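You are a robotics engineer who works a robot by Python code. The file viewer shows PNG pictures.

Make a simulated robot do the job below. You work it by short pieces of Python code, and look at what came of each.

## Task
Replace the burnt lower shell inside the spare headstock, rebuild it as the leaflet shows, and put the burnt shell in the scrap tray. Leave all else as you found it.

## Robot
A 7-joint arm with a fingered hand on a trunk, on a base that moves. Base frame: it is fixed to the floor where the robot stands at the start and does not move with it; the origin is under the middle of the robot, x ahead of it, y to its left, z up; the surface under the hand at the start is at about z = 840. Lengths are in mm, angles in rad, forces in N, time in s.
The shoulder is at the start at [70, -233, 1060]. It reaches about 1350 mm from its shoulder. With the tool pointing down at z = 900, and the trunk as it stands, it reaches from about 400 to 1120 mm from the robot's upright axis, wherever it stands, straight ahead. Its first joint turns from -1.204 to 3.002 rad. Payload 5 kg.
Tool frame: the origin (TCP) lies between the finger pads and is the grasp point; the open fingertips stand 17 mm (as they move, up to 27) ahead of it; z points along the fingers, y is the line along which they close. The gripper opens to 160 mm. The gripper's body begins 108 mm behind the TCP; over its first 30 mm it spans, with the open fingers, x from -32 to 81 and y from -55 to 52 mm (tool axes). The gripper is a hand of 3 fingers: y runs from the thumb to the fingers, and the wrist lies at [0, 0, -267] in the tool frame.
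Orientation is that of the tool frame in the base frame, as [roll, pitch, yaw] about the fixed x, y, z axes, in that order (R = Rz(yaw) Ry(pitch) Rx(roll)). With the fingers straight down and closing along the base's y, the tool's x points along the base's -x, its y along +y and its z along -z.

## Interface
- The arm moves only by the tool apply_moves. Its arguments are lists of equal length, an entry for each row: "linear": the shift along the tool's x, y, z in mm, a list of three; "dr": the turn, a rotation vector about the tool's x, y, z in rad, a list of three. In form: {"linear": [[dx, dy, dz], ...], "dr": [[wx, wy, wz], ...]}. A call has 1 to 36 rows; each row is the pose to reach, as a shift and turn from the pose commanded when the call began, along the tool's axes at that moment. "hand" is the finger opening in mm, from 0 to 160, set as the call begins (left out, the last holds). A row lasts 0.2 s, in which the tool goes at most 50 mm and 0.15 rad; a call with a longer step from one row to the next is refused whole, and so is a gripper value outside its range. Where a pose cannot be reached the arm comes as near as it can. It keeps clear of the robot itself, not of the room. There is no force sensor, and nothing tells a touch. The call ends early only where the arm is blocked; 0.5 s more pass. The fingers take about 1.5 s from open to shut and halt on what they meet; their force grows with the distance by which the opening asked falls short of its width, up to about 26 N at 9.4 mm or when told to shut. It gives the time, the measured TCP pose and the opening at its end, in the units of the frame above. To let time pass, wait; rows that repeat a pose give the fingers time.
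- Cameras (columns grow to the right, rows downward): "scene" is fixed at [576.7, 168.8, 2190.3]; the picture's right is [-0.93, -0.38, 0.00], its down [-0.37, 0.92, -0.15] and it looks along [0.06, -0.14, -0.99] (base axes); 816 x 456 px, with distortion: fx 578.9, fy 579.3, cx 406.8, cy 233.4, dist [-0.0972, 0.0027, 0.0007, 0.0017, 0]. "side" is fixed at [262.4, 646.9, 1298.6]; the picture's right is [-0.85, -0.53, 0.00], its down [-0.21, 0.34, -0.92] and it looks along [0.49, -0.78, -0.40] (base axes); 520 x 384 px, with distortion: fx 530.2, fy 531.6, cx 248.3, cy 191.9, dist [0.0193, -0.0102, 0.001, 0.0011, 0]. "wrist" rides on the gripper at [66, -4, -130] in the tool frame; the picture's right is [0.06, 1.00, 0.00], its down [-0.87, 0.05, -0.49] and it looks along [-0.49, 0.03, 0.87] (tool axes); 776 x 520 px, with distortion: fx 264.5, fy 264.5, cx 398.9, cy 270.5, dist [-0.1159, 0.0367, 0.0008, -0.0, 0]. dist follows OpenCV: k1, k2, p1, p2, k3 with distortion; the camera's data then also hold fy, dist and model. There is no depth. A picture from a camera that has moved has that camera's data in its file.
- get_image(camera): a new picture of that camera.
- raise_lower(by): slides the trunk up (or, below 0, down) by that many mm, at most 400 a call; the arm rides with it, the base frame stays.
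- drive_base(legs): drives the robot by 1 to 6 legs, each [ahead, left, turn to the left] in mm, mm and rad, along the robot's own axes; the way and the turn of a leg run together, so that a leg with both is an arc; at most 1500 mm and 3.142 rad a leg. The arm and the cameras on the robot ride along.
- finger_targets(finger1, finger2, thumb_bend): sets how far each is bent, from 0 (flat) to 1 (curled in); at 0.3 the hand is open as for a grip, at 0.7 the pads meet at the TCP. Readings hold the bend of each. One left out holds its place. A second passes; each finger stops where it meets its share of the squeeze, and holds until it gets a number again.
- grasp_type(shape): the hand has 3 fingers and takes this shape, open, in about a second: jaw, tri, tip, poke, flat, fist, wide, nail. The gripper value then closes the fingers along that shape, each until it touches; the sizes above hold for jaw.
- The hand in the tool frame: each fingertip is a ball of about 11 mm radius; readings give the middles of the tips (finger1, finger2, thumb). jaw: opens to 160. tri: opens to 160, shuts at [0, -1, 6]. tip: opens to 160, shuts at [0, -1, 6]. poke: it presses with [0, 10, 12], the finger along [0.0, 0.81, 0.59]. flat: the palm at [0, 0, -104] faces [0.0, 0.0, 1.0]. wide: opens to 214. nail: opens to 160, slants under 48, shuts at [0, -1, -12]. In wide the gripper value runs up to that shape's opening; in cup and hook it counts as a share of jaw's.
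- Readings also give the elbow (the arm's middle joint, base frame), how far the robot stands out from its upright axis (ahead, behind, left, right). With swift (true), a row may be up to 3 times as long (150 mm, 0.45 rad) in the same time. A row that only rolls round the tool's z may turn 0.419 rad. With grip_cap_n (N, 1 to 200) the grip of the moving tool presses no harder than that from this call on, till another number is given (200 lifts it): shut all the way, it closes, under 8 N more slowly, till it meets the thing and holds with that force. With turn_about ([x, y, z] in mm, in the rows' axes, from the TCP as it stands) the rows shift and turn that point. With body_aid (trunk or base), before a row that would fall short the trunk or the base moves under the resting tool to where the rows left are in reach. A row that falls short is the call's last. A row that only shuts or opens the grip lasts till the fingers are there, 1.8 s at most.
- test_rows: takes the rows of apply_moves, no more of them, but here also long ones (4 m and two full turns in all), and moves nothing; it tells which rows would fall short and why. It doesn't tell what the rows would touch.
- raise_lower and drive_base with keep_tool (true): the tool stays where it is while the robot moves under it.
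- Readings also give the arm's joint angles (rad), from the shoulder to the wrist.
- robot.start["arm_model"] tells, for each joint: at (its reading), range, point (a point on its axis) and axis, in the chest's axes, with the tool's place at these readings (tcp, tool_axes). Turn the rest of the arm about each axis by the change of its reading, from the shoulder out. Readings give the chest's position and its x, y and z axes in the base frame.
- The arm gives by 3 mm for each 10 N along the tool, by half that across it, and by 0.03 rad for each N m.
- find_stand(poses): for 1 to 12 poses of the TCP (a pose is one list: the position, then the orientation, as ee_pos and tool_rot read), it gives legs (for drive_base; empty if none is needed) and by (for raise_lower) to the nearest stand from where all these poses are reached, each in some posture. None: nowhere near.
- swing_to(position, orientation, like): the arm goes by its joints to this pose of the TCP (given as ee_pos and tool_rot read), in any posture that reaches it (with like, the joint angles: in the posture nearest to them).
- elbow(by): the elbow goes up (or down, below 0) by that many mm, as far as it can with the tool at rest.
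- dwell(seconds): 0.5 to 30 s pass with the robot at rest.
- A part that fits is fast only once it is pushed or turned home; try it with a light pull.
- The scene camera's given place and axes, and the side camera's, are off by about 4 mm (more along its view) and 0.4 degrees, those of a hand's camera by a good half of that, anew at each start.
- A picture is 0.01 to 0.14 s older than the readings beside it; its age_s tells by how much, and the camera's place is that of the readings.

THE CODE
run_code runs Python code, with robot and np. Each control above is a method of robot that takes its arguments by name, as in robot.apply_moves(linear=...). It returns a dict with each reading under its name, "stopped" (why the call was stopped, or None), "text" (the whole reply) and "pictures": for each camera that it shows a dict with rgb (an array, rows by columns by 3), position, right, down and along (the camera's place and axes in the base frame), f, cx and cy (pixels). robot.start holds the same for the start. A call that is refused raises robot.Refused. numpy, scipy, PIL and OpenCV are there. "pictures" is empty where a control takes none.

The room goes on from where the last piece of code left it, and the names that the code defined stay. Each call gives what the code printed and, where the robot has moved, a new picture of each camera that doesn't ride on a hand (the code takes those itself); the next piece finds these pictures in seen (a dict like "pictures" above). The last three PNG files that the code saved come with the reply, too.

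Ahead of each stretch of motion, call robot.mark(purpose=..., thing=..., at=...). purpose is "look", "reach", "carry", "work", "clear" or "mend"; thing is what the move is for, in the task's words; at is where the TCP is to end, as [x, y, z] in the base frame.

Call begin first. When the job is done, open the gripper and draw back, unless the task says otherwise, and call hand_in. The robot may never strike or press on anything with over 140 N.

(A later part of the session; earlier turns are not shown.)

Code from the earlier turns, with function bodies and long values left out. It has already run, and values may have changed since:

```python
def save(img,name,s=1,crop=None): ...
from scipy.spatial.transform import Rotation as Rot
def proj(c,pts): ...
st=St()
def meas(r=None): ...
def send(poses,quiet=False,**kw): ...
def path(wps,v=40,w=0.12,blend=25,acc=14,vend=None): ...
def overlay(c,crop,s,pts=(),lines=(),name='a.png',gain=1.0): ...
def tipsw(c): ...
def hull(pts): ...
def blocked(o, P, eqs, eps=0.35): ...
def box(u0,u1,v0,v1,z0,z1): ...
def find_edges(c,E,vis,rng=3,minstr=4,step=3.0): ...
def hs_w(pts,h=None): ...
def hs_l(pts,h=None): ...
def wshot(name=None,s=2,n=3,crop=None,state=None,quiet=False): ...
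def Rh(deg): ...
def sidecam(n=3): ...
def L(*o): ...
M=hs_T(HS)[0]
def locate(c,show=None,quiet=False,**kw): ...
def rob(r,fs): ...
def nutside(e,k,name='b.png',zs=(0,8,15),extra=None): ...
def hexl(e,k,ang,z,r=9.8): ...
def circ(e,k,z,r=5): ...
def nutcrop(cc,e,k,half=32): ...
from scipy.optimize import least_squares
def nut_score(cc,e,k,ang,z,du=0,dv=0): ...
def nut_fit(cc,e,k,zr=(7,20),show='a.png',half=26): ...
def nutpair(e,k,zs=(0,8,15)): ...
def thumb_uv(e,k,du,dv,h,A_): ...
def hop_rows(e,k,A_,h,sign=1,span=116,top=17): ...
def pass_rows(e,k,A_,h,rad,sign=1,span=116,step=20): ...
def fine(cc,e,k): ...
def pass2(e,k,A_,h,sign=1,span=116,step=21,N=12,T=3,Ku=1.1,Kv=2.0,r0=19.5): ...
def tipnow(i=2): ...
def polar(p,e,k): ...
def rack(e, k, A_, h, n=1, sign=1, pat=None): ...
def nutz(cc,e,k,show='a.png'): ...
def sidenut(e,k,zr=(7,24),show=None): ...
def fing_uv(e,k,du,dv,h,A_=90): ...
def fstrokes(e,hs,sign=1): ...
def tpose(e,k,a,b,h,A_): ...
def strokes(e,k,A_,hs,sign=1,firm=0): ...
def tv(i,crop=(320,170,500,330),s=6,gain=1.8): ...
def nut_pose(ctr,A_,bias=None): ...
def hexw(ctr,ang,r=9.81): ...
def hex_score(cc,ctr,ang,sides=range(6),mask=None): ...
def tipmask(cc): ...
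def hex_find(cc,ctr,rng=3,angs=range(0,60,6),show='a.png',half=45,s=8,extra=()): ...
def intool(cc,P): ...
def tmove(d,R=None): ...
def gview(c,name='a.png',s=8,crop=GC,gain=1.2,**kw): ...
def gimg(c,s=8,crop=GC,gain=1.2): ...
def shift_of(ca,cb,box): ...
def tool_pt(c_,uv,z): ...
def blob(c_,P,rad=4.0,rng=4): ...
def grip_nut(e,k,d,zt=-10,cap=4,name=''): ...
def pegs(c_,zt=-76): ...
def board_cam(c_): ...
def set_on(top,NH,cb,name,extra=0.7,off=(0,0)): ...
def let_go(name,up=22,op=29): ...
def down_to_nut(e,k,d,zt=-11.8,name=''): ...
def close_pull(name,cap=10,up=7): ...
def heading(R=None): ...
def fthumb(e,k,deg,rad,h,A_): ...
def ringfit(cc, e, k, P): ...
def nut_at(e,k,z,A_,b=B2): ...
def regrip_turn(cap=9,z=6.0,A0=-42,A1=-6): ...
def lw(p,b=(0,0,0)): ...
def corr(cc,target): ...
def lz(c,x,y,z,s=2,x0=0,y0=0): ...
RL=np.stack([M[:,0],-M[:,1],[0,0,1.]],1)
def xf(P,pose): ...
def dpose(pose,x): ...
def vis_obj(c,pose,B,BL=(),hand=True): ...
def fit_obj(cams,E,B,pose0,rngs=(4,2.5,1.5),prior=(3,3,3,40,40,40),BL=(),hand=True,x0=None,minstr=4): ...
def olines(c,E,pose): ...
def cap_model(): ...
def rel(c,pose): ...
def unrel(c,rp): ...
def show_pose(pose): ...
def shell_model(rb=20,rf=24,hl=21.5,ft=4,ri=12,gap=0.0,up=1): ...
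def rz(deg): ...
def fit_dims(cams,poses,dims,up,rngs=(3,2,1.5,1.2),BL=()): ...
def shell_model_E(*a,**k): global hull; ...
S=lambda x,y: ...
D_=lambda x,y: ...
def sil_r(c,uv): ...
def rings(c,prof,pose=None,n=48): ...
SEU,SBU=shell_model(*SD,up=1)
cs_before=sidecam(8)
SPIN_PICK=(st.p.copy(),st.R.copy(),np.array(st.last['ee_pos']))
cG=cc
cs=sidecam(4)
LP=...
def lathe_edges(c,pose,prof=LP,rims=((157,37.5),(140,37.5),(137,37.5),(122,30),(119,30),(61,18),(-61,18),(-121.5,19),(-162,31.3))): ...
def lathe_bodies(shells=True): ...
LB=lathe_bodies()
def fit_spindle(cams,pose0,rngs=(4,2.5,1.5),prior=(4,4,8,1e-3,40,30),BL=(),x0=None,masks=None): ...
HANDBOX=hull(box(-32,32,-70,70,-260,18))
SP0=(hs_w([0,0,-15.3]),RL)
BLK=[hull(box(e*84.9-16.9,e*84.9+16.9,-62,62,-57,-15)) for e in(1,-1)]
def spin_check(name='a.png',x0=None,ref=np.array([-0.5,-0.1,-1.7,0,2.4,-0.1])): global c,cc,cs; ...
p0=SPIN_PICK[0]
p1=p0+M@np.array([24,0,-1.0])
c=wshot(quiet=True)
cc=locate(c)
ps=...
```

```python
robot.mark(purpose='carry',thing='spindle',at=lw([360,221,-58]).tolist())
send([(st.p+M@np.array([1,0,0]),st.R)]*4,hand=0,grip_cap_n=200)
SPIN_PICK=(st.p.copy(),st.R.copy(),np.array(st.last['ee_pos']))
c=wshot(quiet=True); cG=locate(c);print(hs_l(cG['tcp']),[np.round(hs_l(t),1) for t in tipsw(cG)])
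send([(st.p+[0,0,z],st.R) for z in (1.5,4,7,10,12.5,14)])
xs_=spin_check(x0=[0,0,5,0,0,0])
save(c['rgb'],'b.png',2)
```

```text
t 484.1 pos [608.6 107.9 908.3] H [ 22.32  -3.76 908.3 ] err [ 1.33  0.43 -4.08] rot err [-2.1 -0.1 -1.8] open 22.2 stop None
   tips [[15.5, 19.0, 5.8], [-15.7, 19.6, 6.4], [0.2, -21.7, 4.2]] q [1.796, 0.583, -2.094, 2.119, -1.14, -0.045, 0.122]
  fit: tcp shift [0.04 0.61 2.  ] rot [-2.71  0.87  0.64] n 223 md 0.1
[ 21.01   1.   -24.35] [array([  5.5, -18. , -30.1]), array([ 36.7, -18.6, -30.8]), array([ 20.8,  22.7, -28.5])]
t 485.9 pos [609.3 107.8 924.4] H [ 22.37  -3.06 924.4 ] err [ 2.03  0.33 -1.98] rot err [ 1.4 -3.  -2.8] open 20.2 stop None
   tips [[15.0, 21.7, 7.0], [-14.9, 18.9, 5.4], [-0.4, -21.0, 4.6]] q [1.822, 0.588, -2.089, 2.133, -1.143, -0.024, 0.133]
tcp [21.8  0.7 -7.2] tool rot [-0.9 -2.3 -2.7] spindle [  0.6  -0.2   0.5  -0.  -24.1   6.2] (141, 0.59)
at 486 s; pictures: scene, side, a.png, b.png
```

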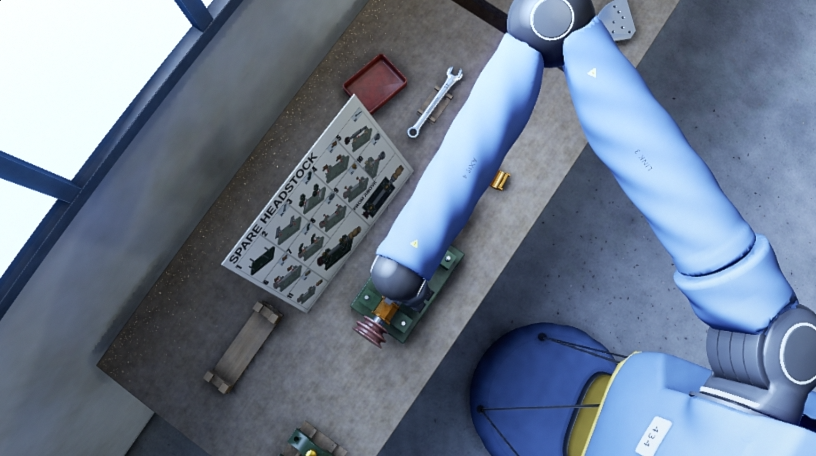

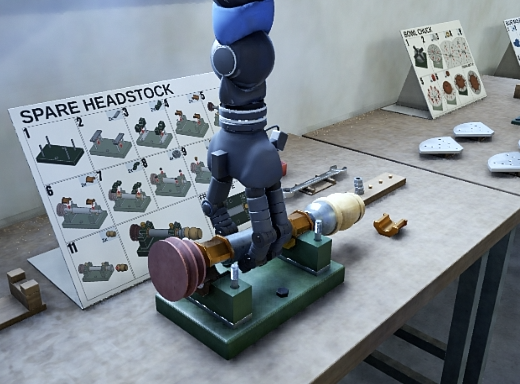

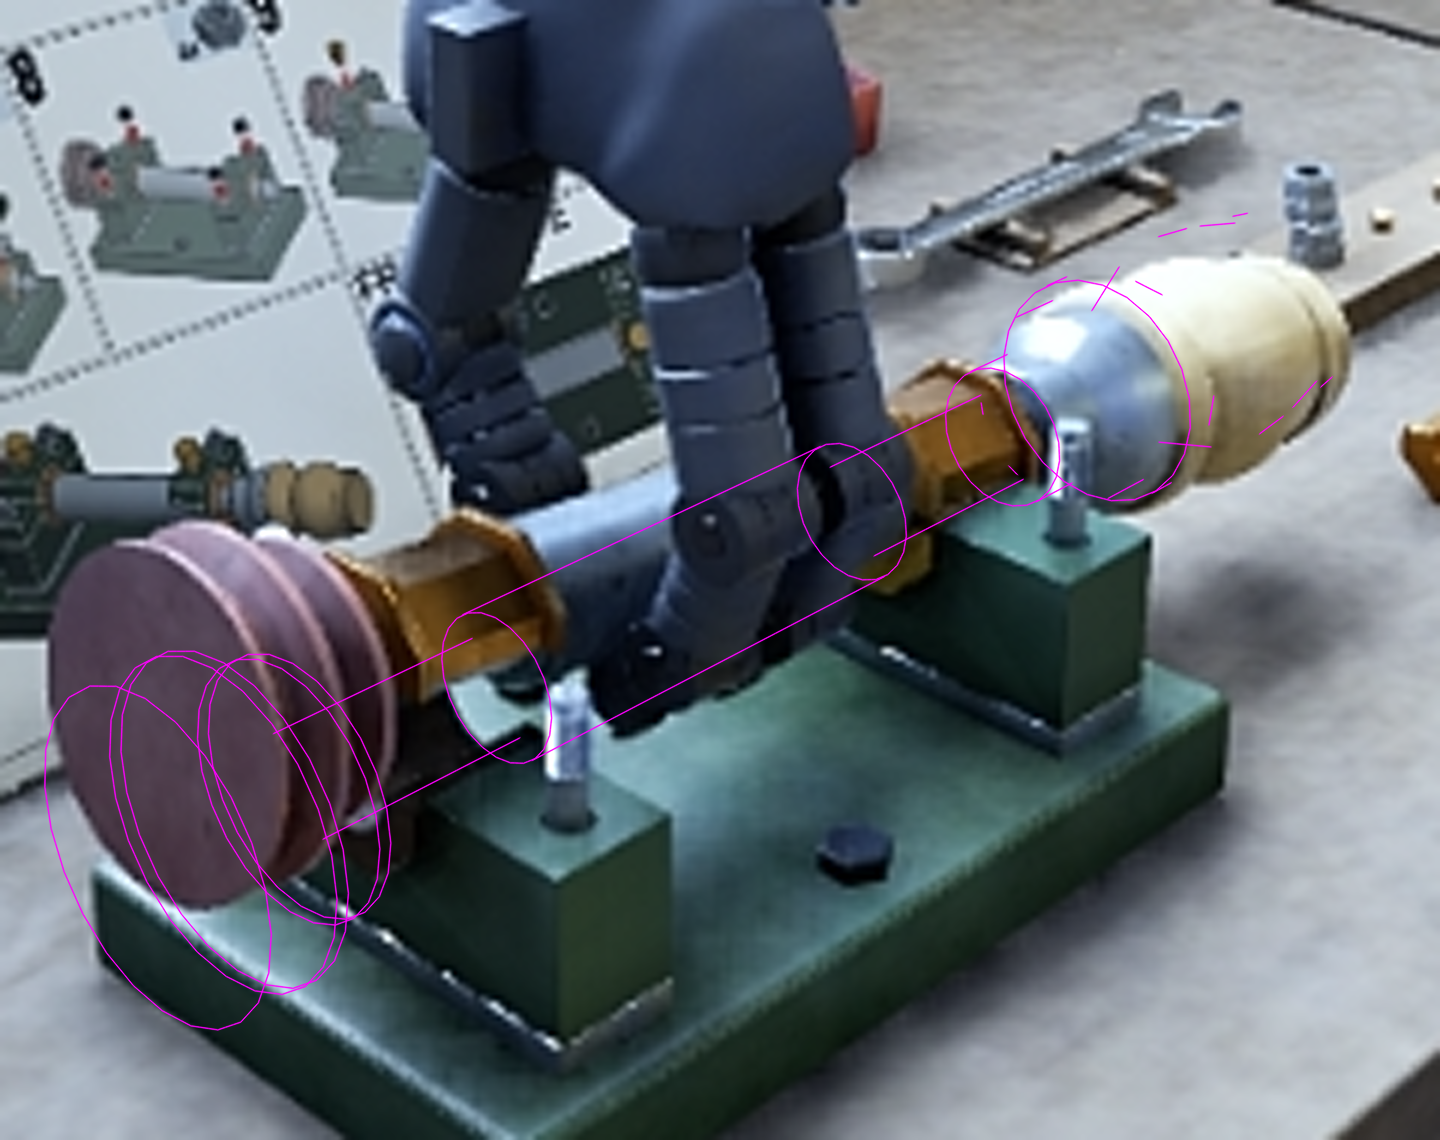

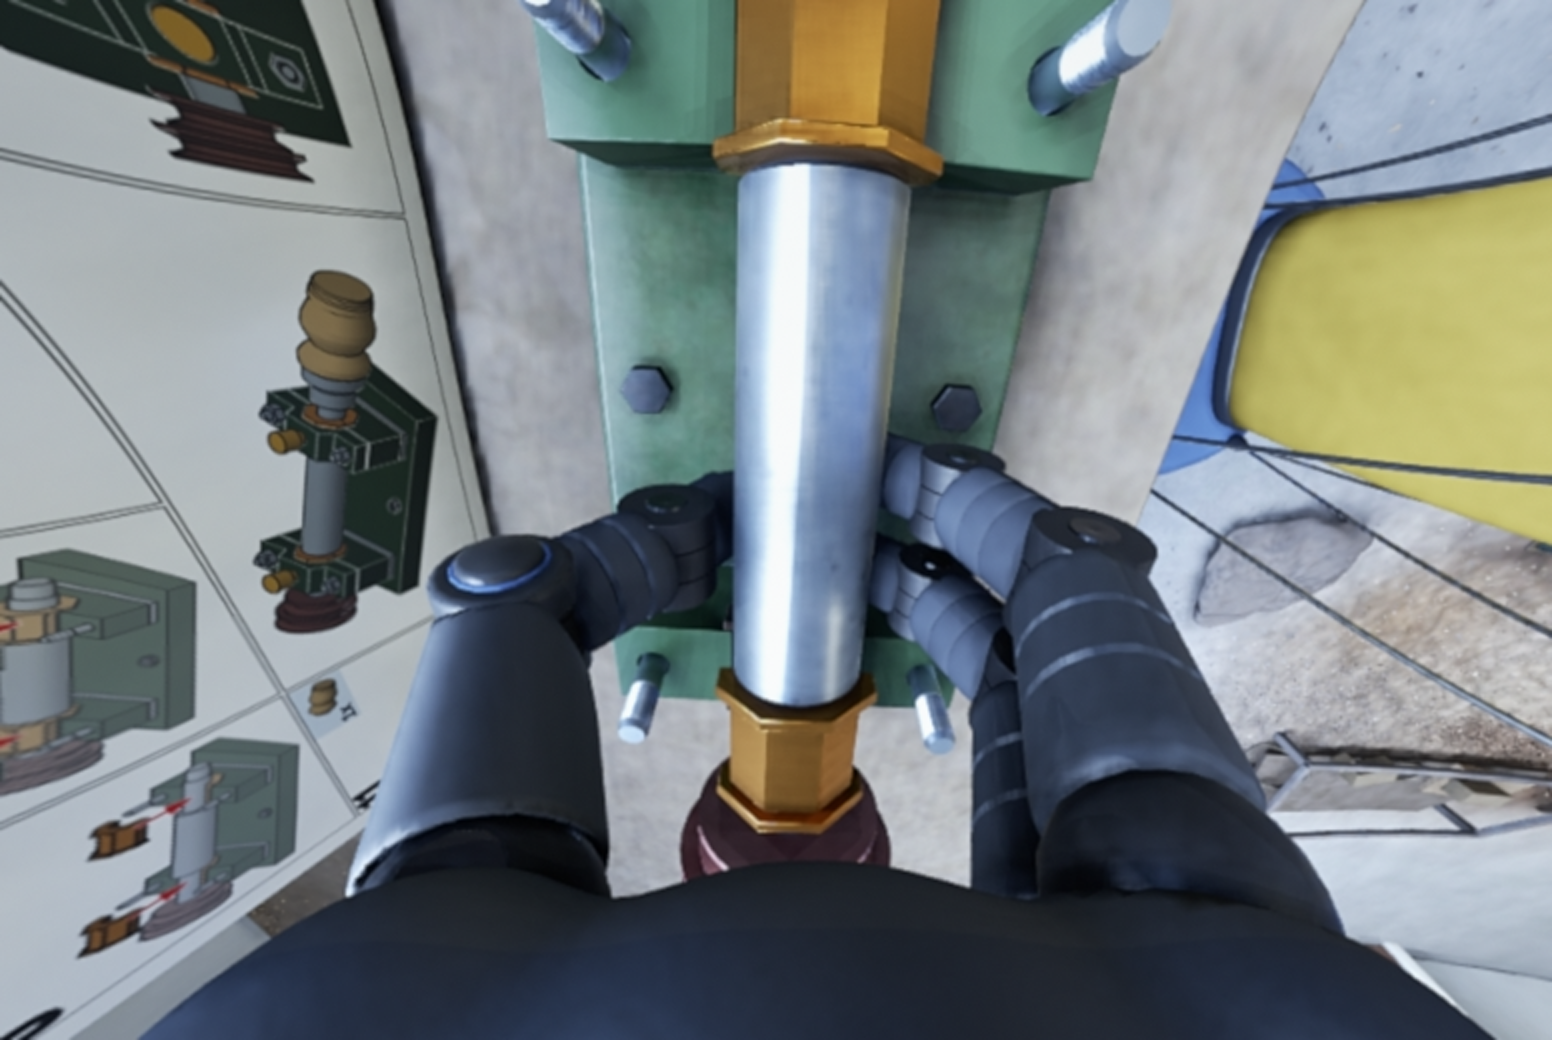

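```python
robot.mark(purpose='mend',thing='spindle',at=lw([9,0,-21]).tolist())
p0=SPIN_PICK[0]
send([(p0+[0,0,z],st.R) for z in (12,9,6,3.5,1.5,0,-1)])
xs_=spin_check(x0=[0,0,0,0,0,0])
save(c['rgb'],'b.png',2)
```

```text
t 487.7 pos [608.2 107.1 910.7] H [ 21.45  -3.98 910.7 ] err [ 0.93 -0.37 -0.68] rot err [-10.1   0.6   2.2] open 19.9 stop None
   tips [[14.7, 20.3, 7.1], [-15.0, 19.5, 7.1], [-0.4, -21.0, 4.6]] q [1.803, 0.579, -2.098, 2.121, -1.143, -0.042, 0.124]
tcp [ 20.5   1.4 -21.4] tool rot [-0.8  9.9  4.2] spindle [ -0.6   0.    2.   -0.  -24.    1.5] (236, 0.31)
at 488 s; pictures: scene, side, a.png, b.png
```

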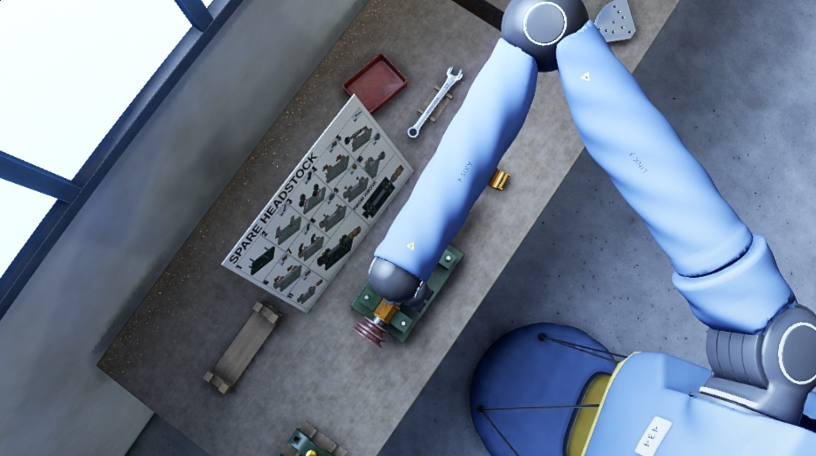

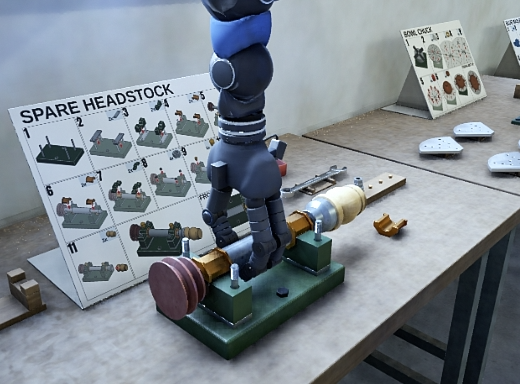

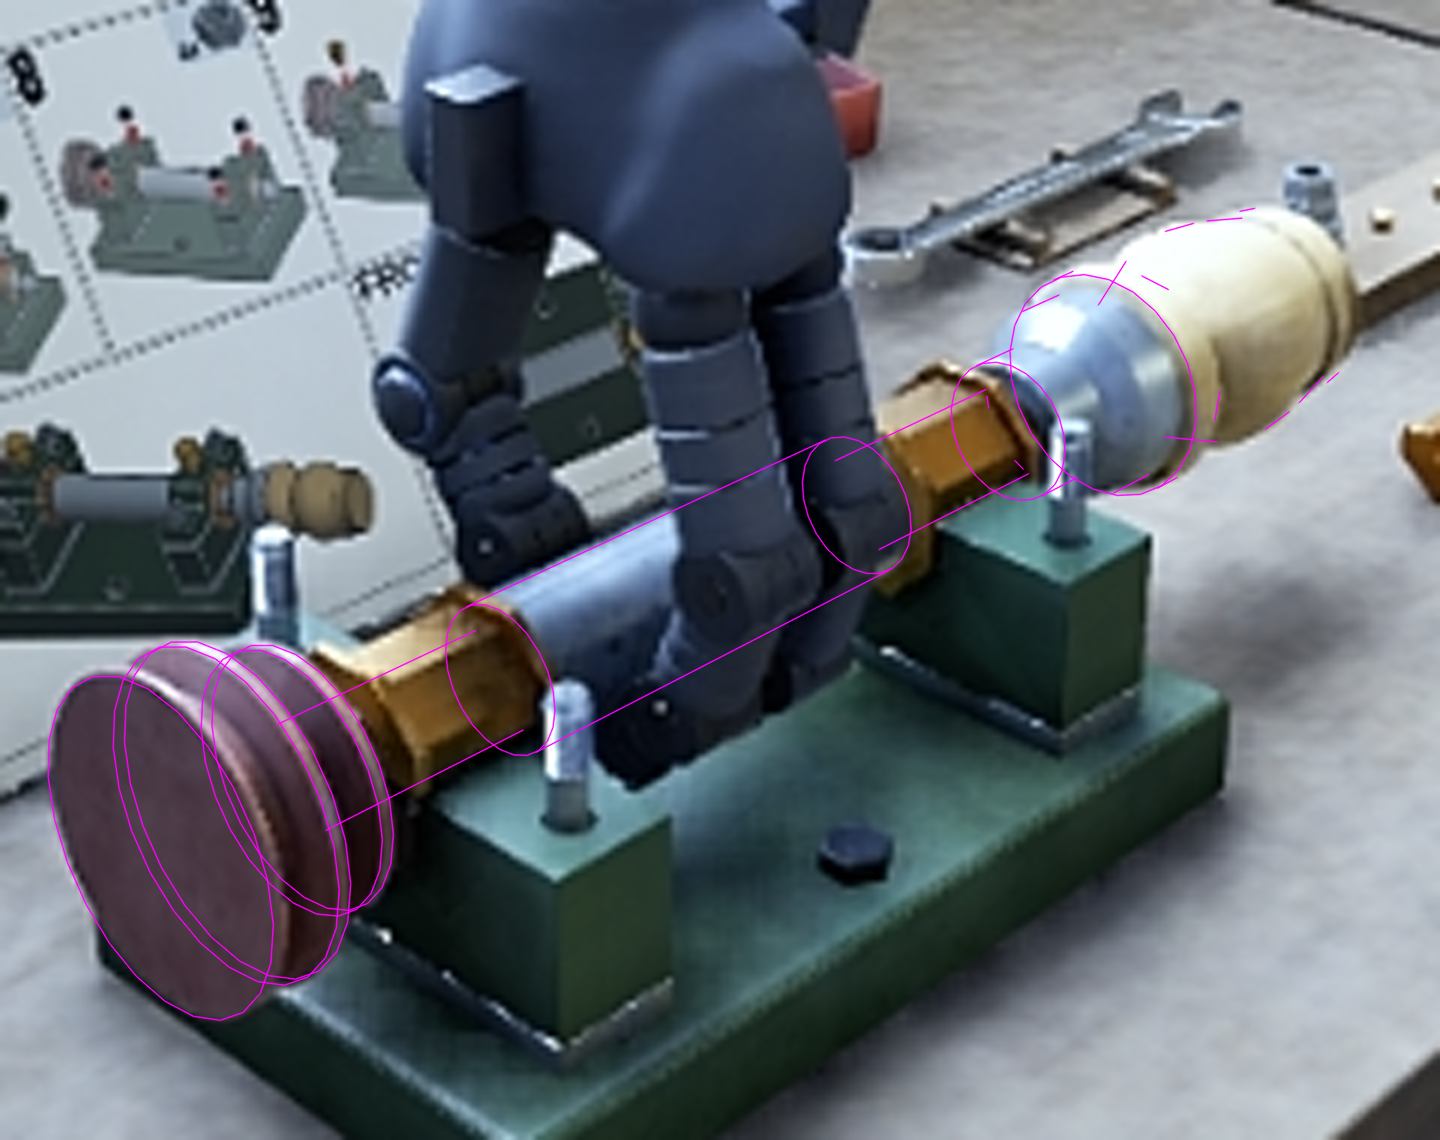

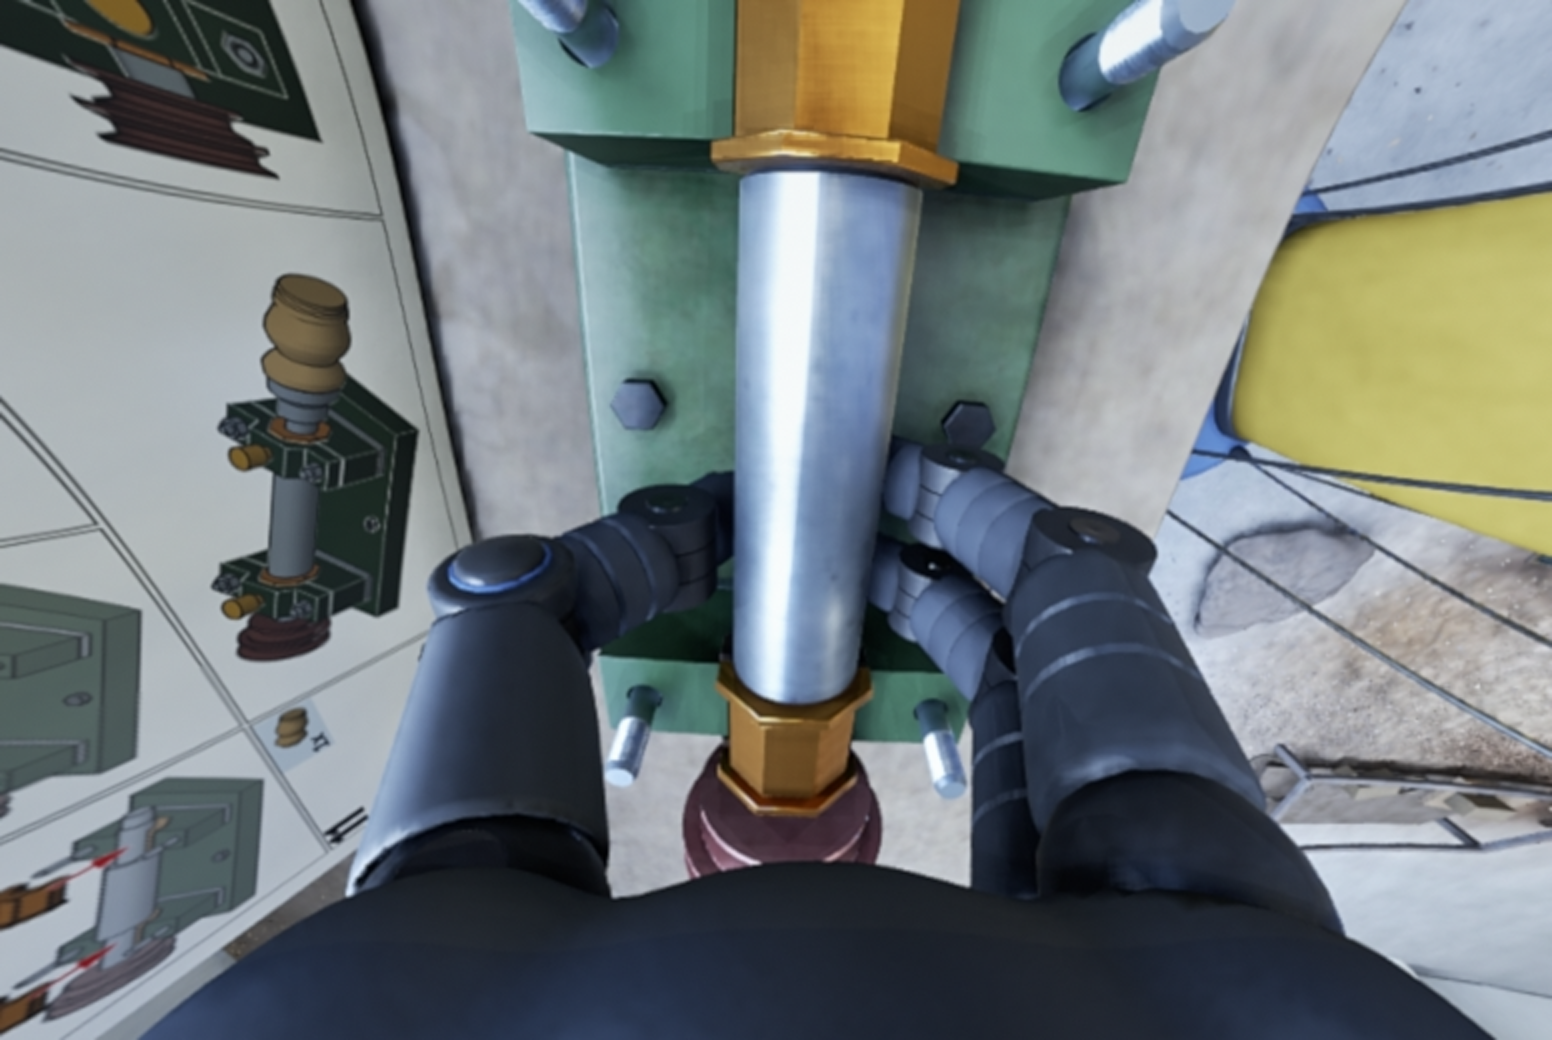

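```python
send([(st.p+[0,0,z],st.R) for z in (-1.5,-3)],quiet=True)
send([(st.p,st.R)],hand=44,quiet=True)
p1=p0+M@np.array([-12,0,2.0])
send(path([(p1,st.R,8)]))
xs_=spin_check(x0=[0,0,0,0,0,0])
save(c['rgb'],'b.png',2)
```

```text
t 490.3 pos [604.7  96.4 912.5] H [ 10.24  -5.06 912.5 ] err [ 0.01  0.65 -1.88] rot err [-2.8  1.2  4.2] open 43.9 stop None
   tips [[15.6, 33.7, 6.0], [-14.6, 33.0, 7.2], [0.1, -34.2, 4.5]] q [1.805, 0.606, -2.098, 2.129, -1.145, -0.042, 0.103]
tcp [ 10.6   0.7 -19.9] tool rot [-0.1  5.1  6.7] spindle [-0.   0.  -0.4  0.  -0.1 -1.2] (236, 0.29)
at 490 s; pictures: scene, side, a.png, b.png
```

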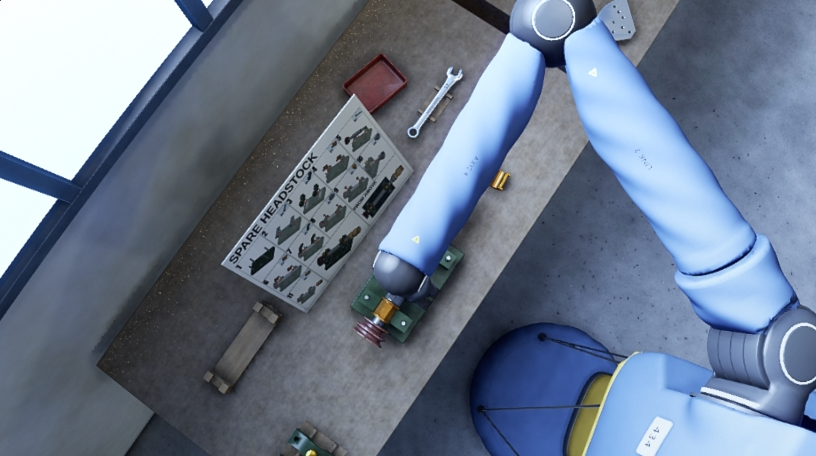

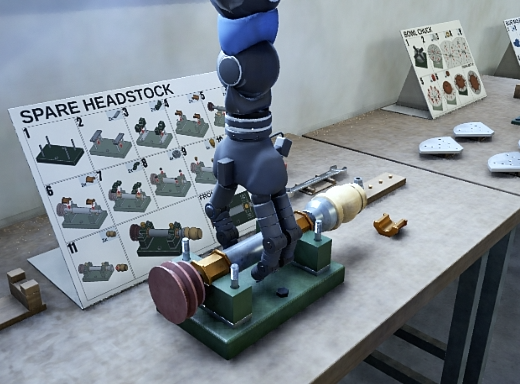

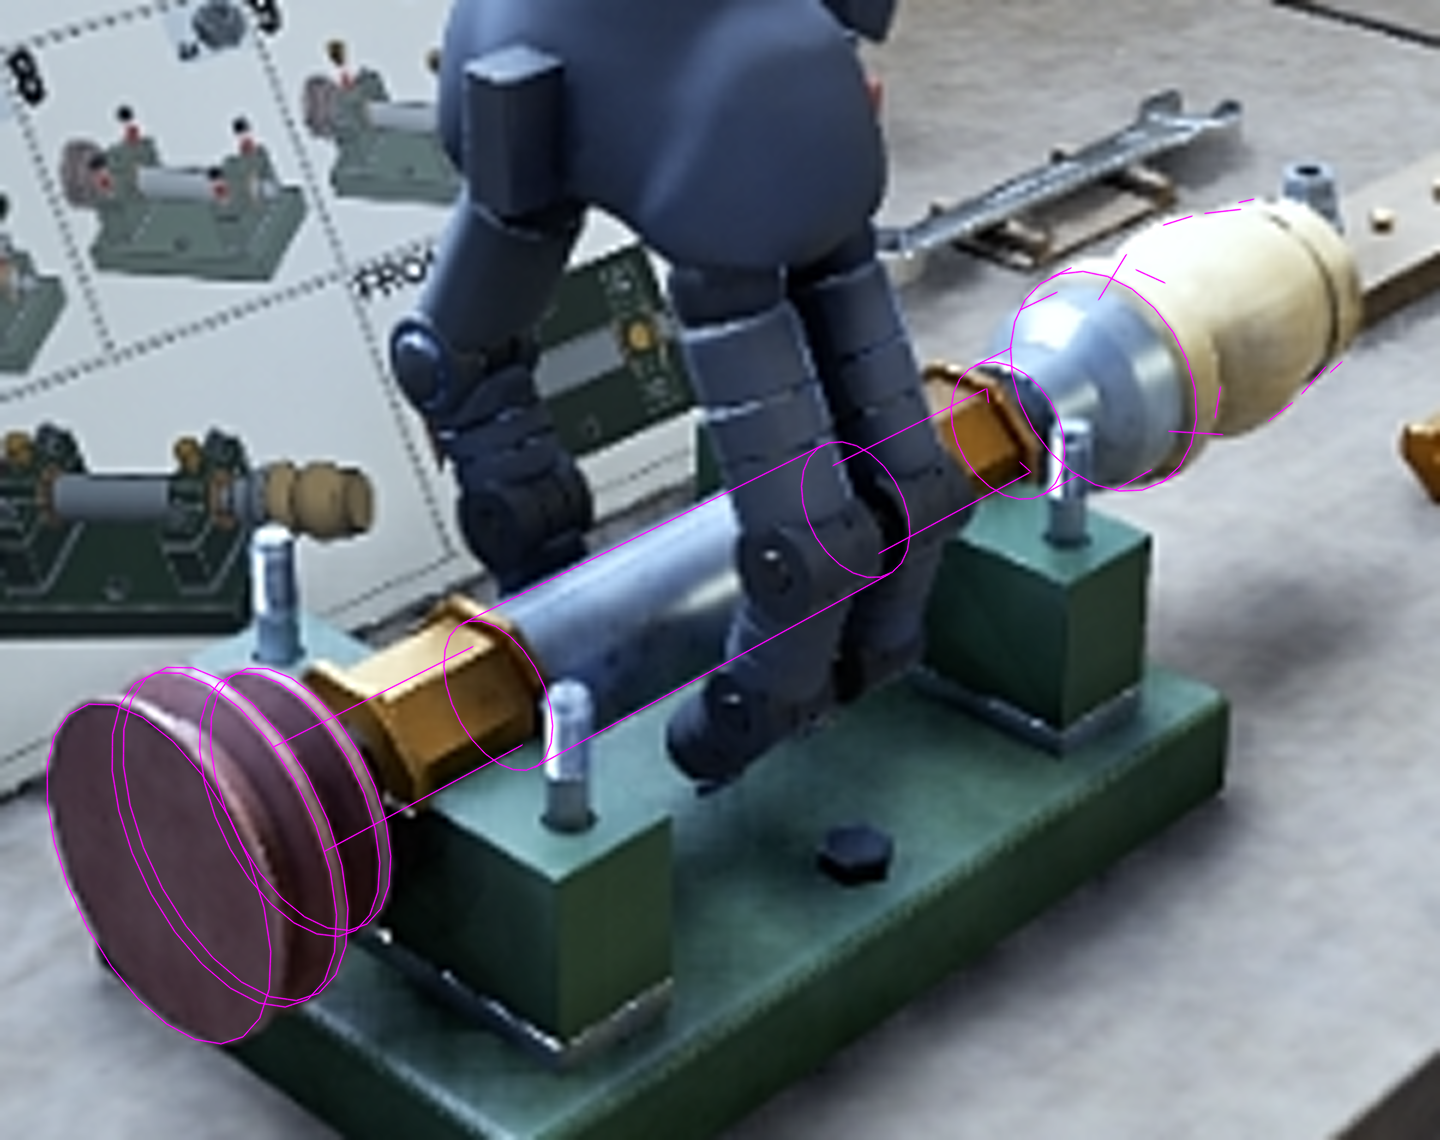

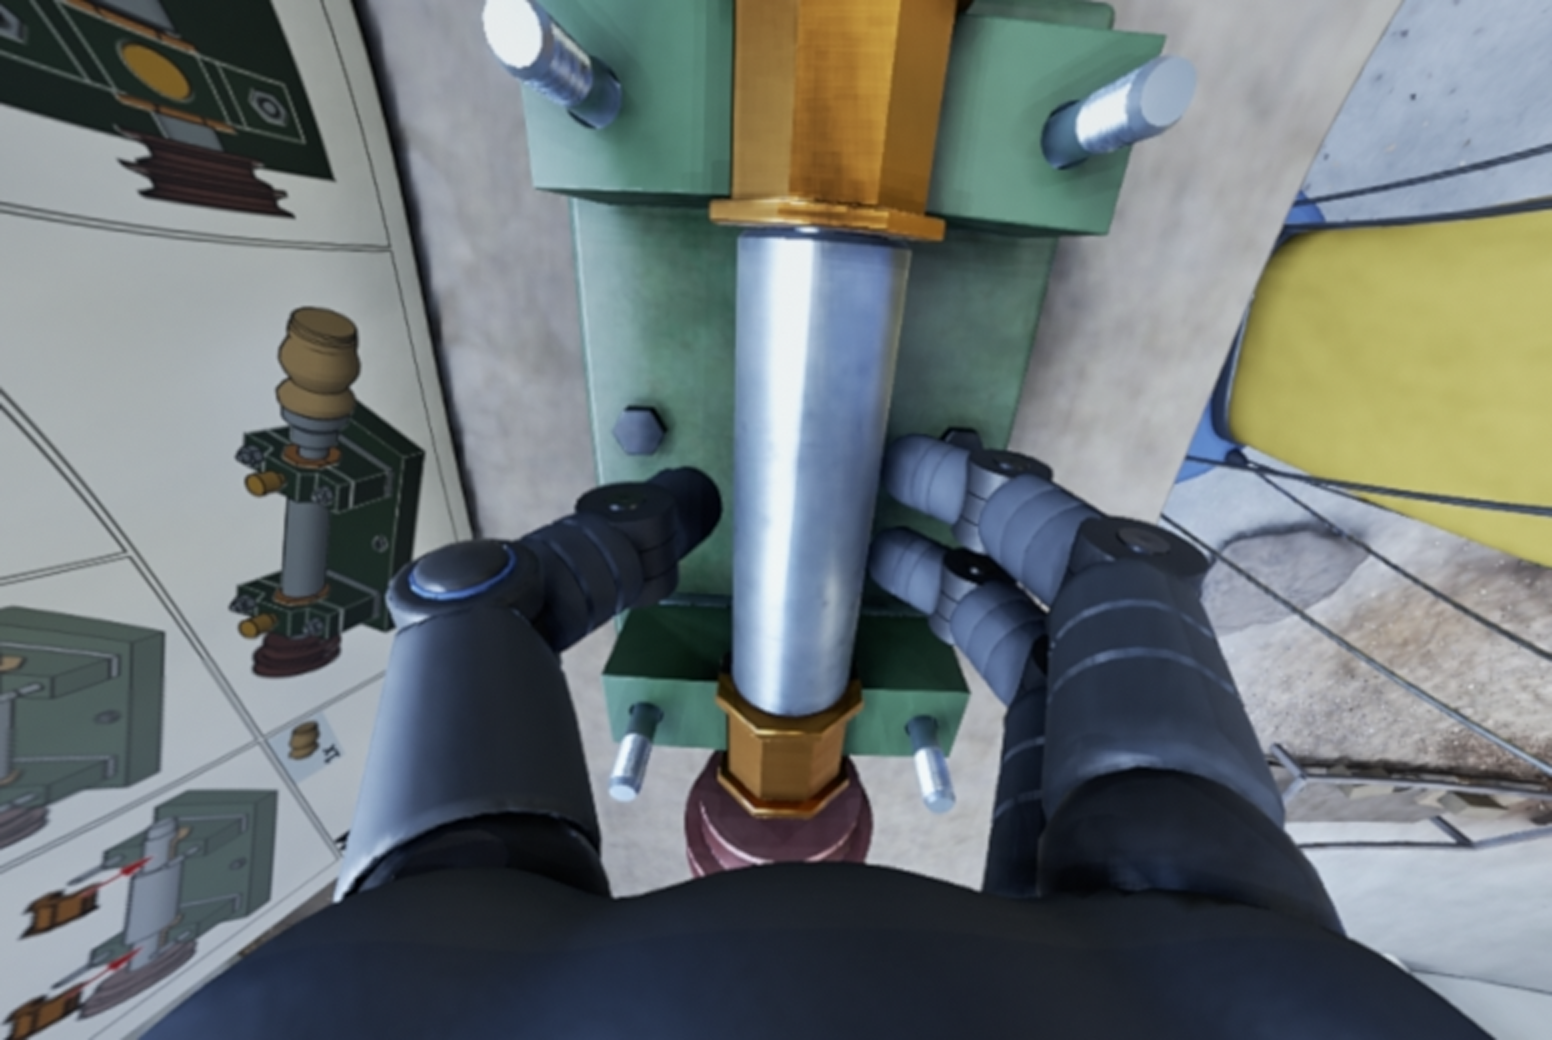

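```python
print(st.last['t'], hs_l(st.p), st.last['opening'])
assert abs(st.last['t']-490.3)<0.2
robot.mark(purpose='carry',thing='spindle',at=lw([348,221,-58]).tolist())
send([(st.p+M@np.array([-1.2,0,0]),st.R)]*4,hand=0,grip_cap_n=200)
SPIN_PICK=(st.p.copy(),st.R.copy(),np.array(st.last['ee_pos']))
c=wshot(quiet=True); cG=locate(c);print(hs_l(cG['tcp']),[np.round(hs_l(t),1) for t in tipsw(cG)])
send([(st.p+[0,0,z],st.R) for z in (1.5,4,7,9.5,11)])
def spin_check(name='a.png',ref=np.array([-0.5,-0.1,-1.7,0,2.4,-0.1]),zs=None):
    global c,cc,cs
    c=wshot(quiet=True); cc=locate(c,quiet=True);cs=sidecam(4);best=None
    dz=cc['tcp'][2]-cG['tcp'][2]
    for pit in(-100,-50,0,50,100):
        ps,x,q=fit_spindle([cs],SP0,rngs=(6,4,2.5,1.5),BL=BLK,prior=(1,1,60,1e-3,200,8),x0=[0,0,dz-2.5,0,pit,0])
        if best is None or q[0]/(q[1]+.1)>best[2][0]/(best[2][1]+.1): best=(ps,x,q)
    ps,x,q=best
    print('tcp',np.round(hs_l(cc['tcp']),1),'tool rot',np.round(Rot.from_matrix(RL.T@cc['R']@Rh(90).T@RL).as_rotvec()*1000,1),'spindle',np.round(x-ref,1),q)
    overlay(cs,(140,150,380,340),6,lines=olines(cs,lathe_edges(cs,ps),ps),name=name);return x
xs_=spin_check()
save(c['rgb'],'b.png',2)
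```

```text
490.3 [  8.37  -1.41 -20.67] 43.9
t 492.1 pos [604.7  93.9 911.3] H [  7.8   -4.51 911.3 ] err [ 0.27 -0.68 -3.08] rot err [-4.3  3.6  6.2] open 26.6 stop None
   tips [[15.2, 24.3, 6.1], [-14.9, 23.9, 6.4], [-0.3, -22.6, 4.4]] q [1.817, 0.604, -2.11, 2.131, -1.136, -0.035, 0.101]
  fit: tcp shift [-0.46 -0.03  2.75] rot [-1.79  1.45  1.87] n 223 md 0.16
[  7.84   1.58 -20.49] [array([ -7.6, -22.6, -26.4]), array([ 22.5, -22.5, -26.9]), array([  8.3,  24.2, -25. ])]
t 493.6 pos [606.   93.9 916.7] H [  8.09  -3.24 916.7 ] err [ 1.57 -0.68 -8.68] rot err [-2.8  1.2  6.2] open 25.3 stop None
   tips [[15.2, 24.3, 6.1], [-15.2, 23.4, 7.4], [-0.3, -22.6, 4.4]] q [1.826, 0.609, -2.103, 2.142, -1.141, -0.031, 0.108]
tcp [  7.5   0.7 -14.3] tool rot [-1.6  3.6  8.3] spindle [ -0.8   0.5   4.4  -0.  -37.1  -0.9] (248, 0.31)
at 494 s; pictures: scene, side, a.png, b.png
```

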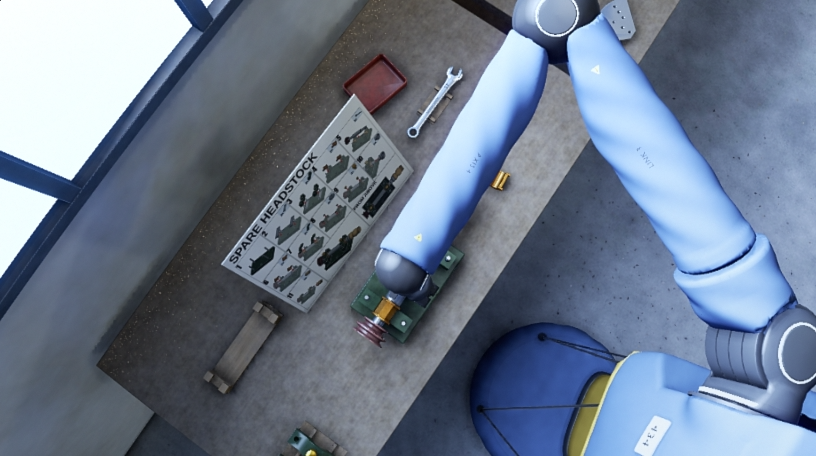

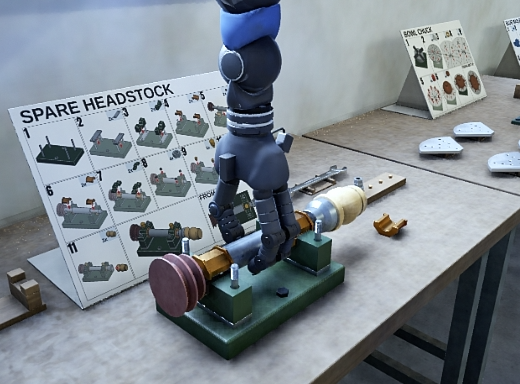

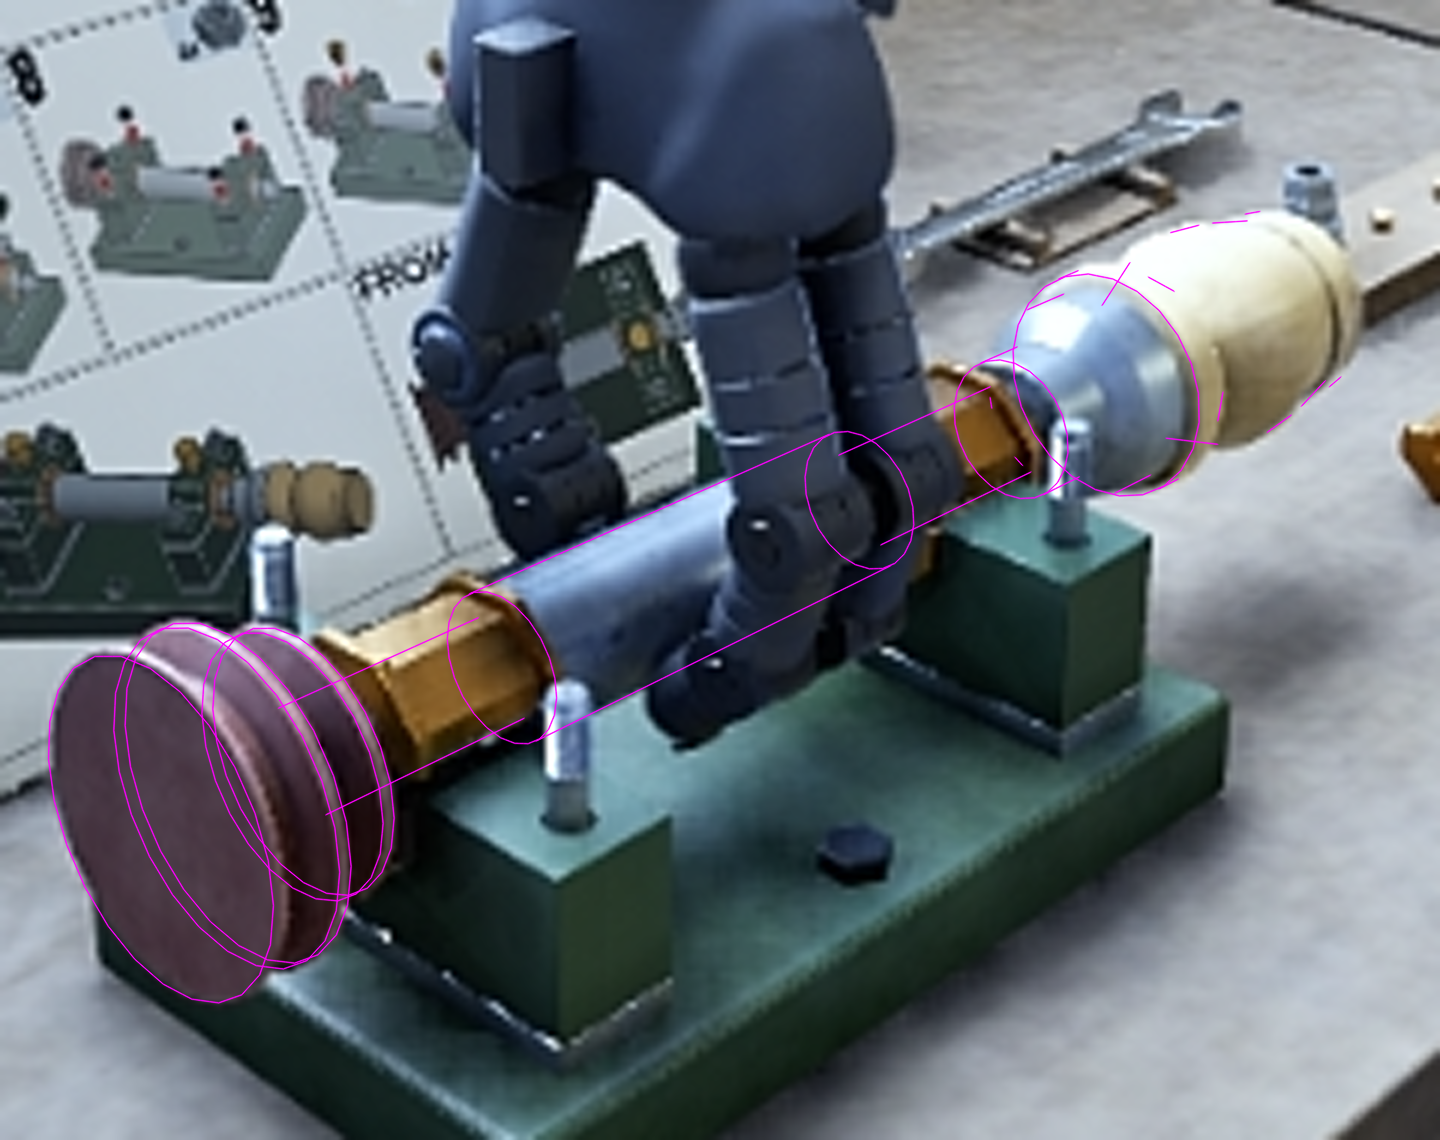

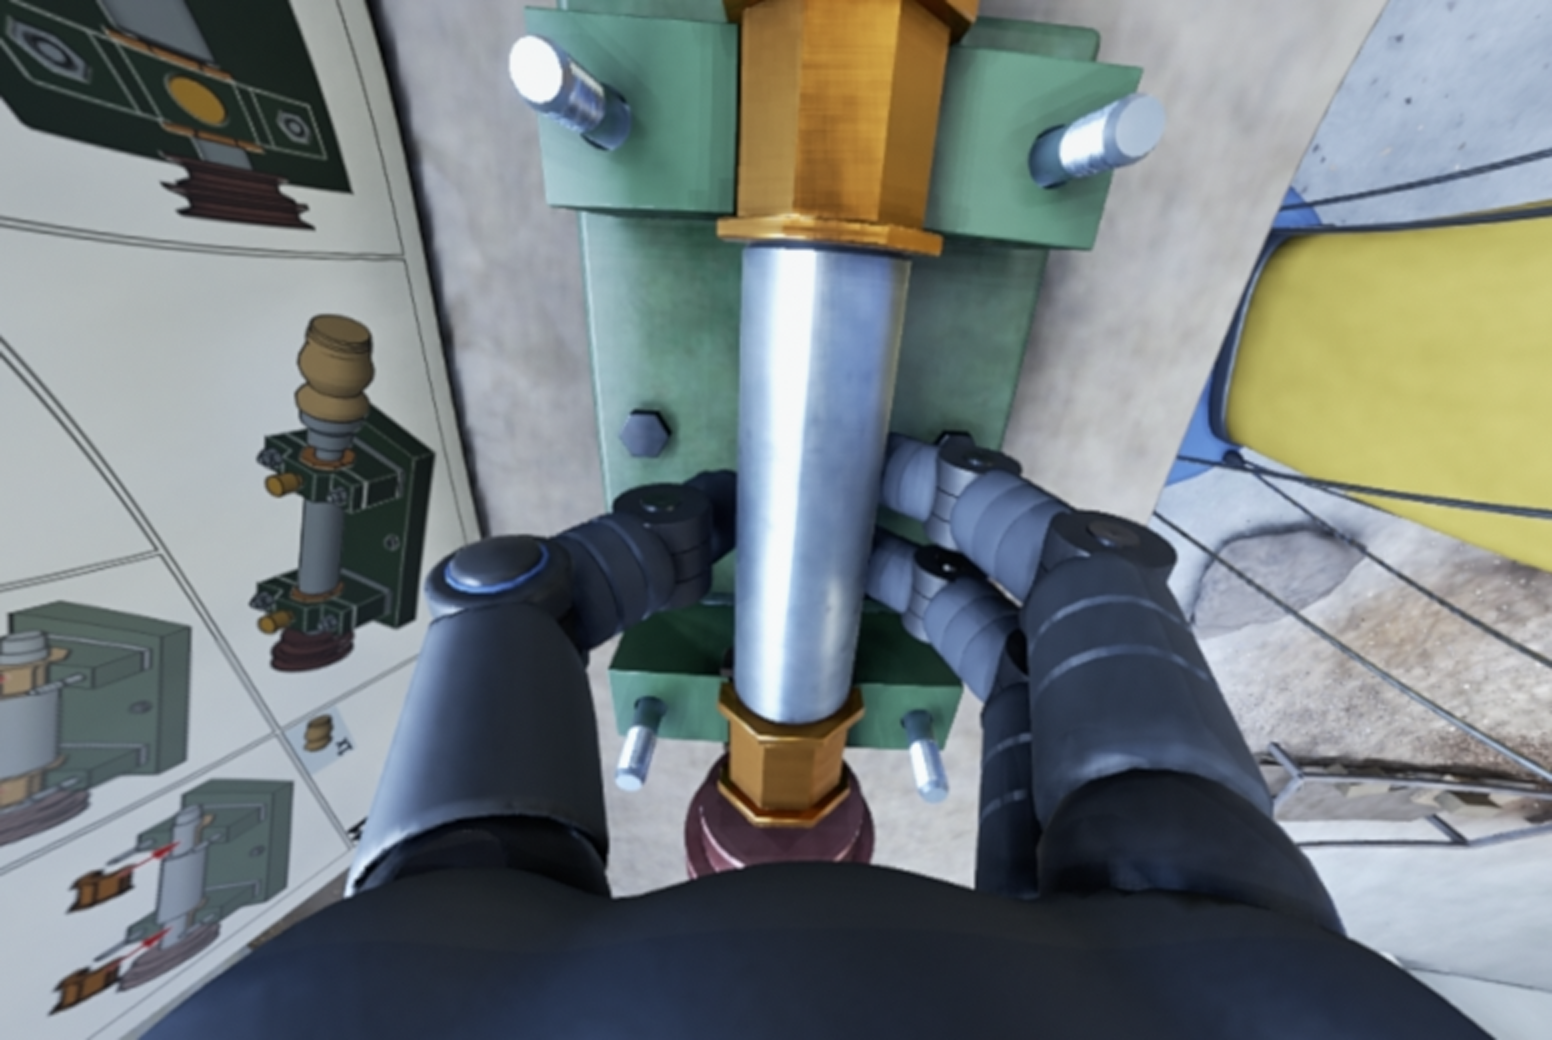

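```python
send([(st.p+[0,0,z],st.R) for z in (2,4,5)])
xs_=spin_check()
save(c['rgb'],'b.png',2)
```

```text
t 495.4 pos [605.   93.9 929.2] H [  7.87  -4.22 929.2 ] err [ 0.57 -0.68 -1.18] rot err [-1.1 -0.4  5.2] open 24.9 stop None
   tips [[15.4, 25.0, 7.2], [-15.5, 23.0, 5.6], [-0.3, -22.6, 4.4]] q [1.838, 0.616, -2.093, 2.152, -1.152, -0.017, 0.115]
tcp [ 7.2 -0.5 -2.8] tool rot [0.5 0.7 7.7] spindle [ -1.4   1.8  15.4   0.  -69.7  -4.1] (245, 0.35)
at 495 s; pictures: scene, side, a.png, b.png
```

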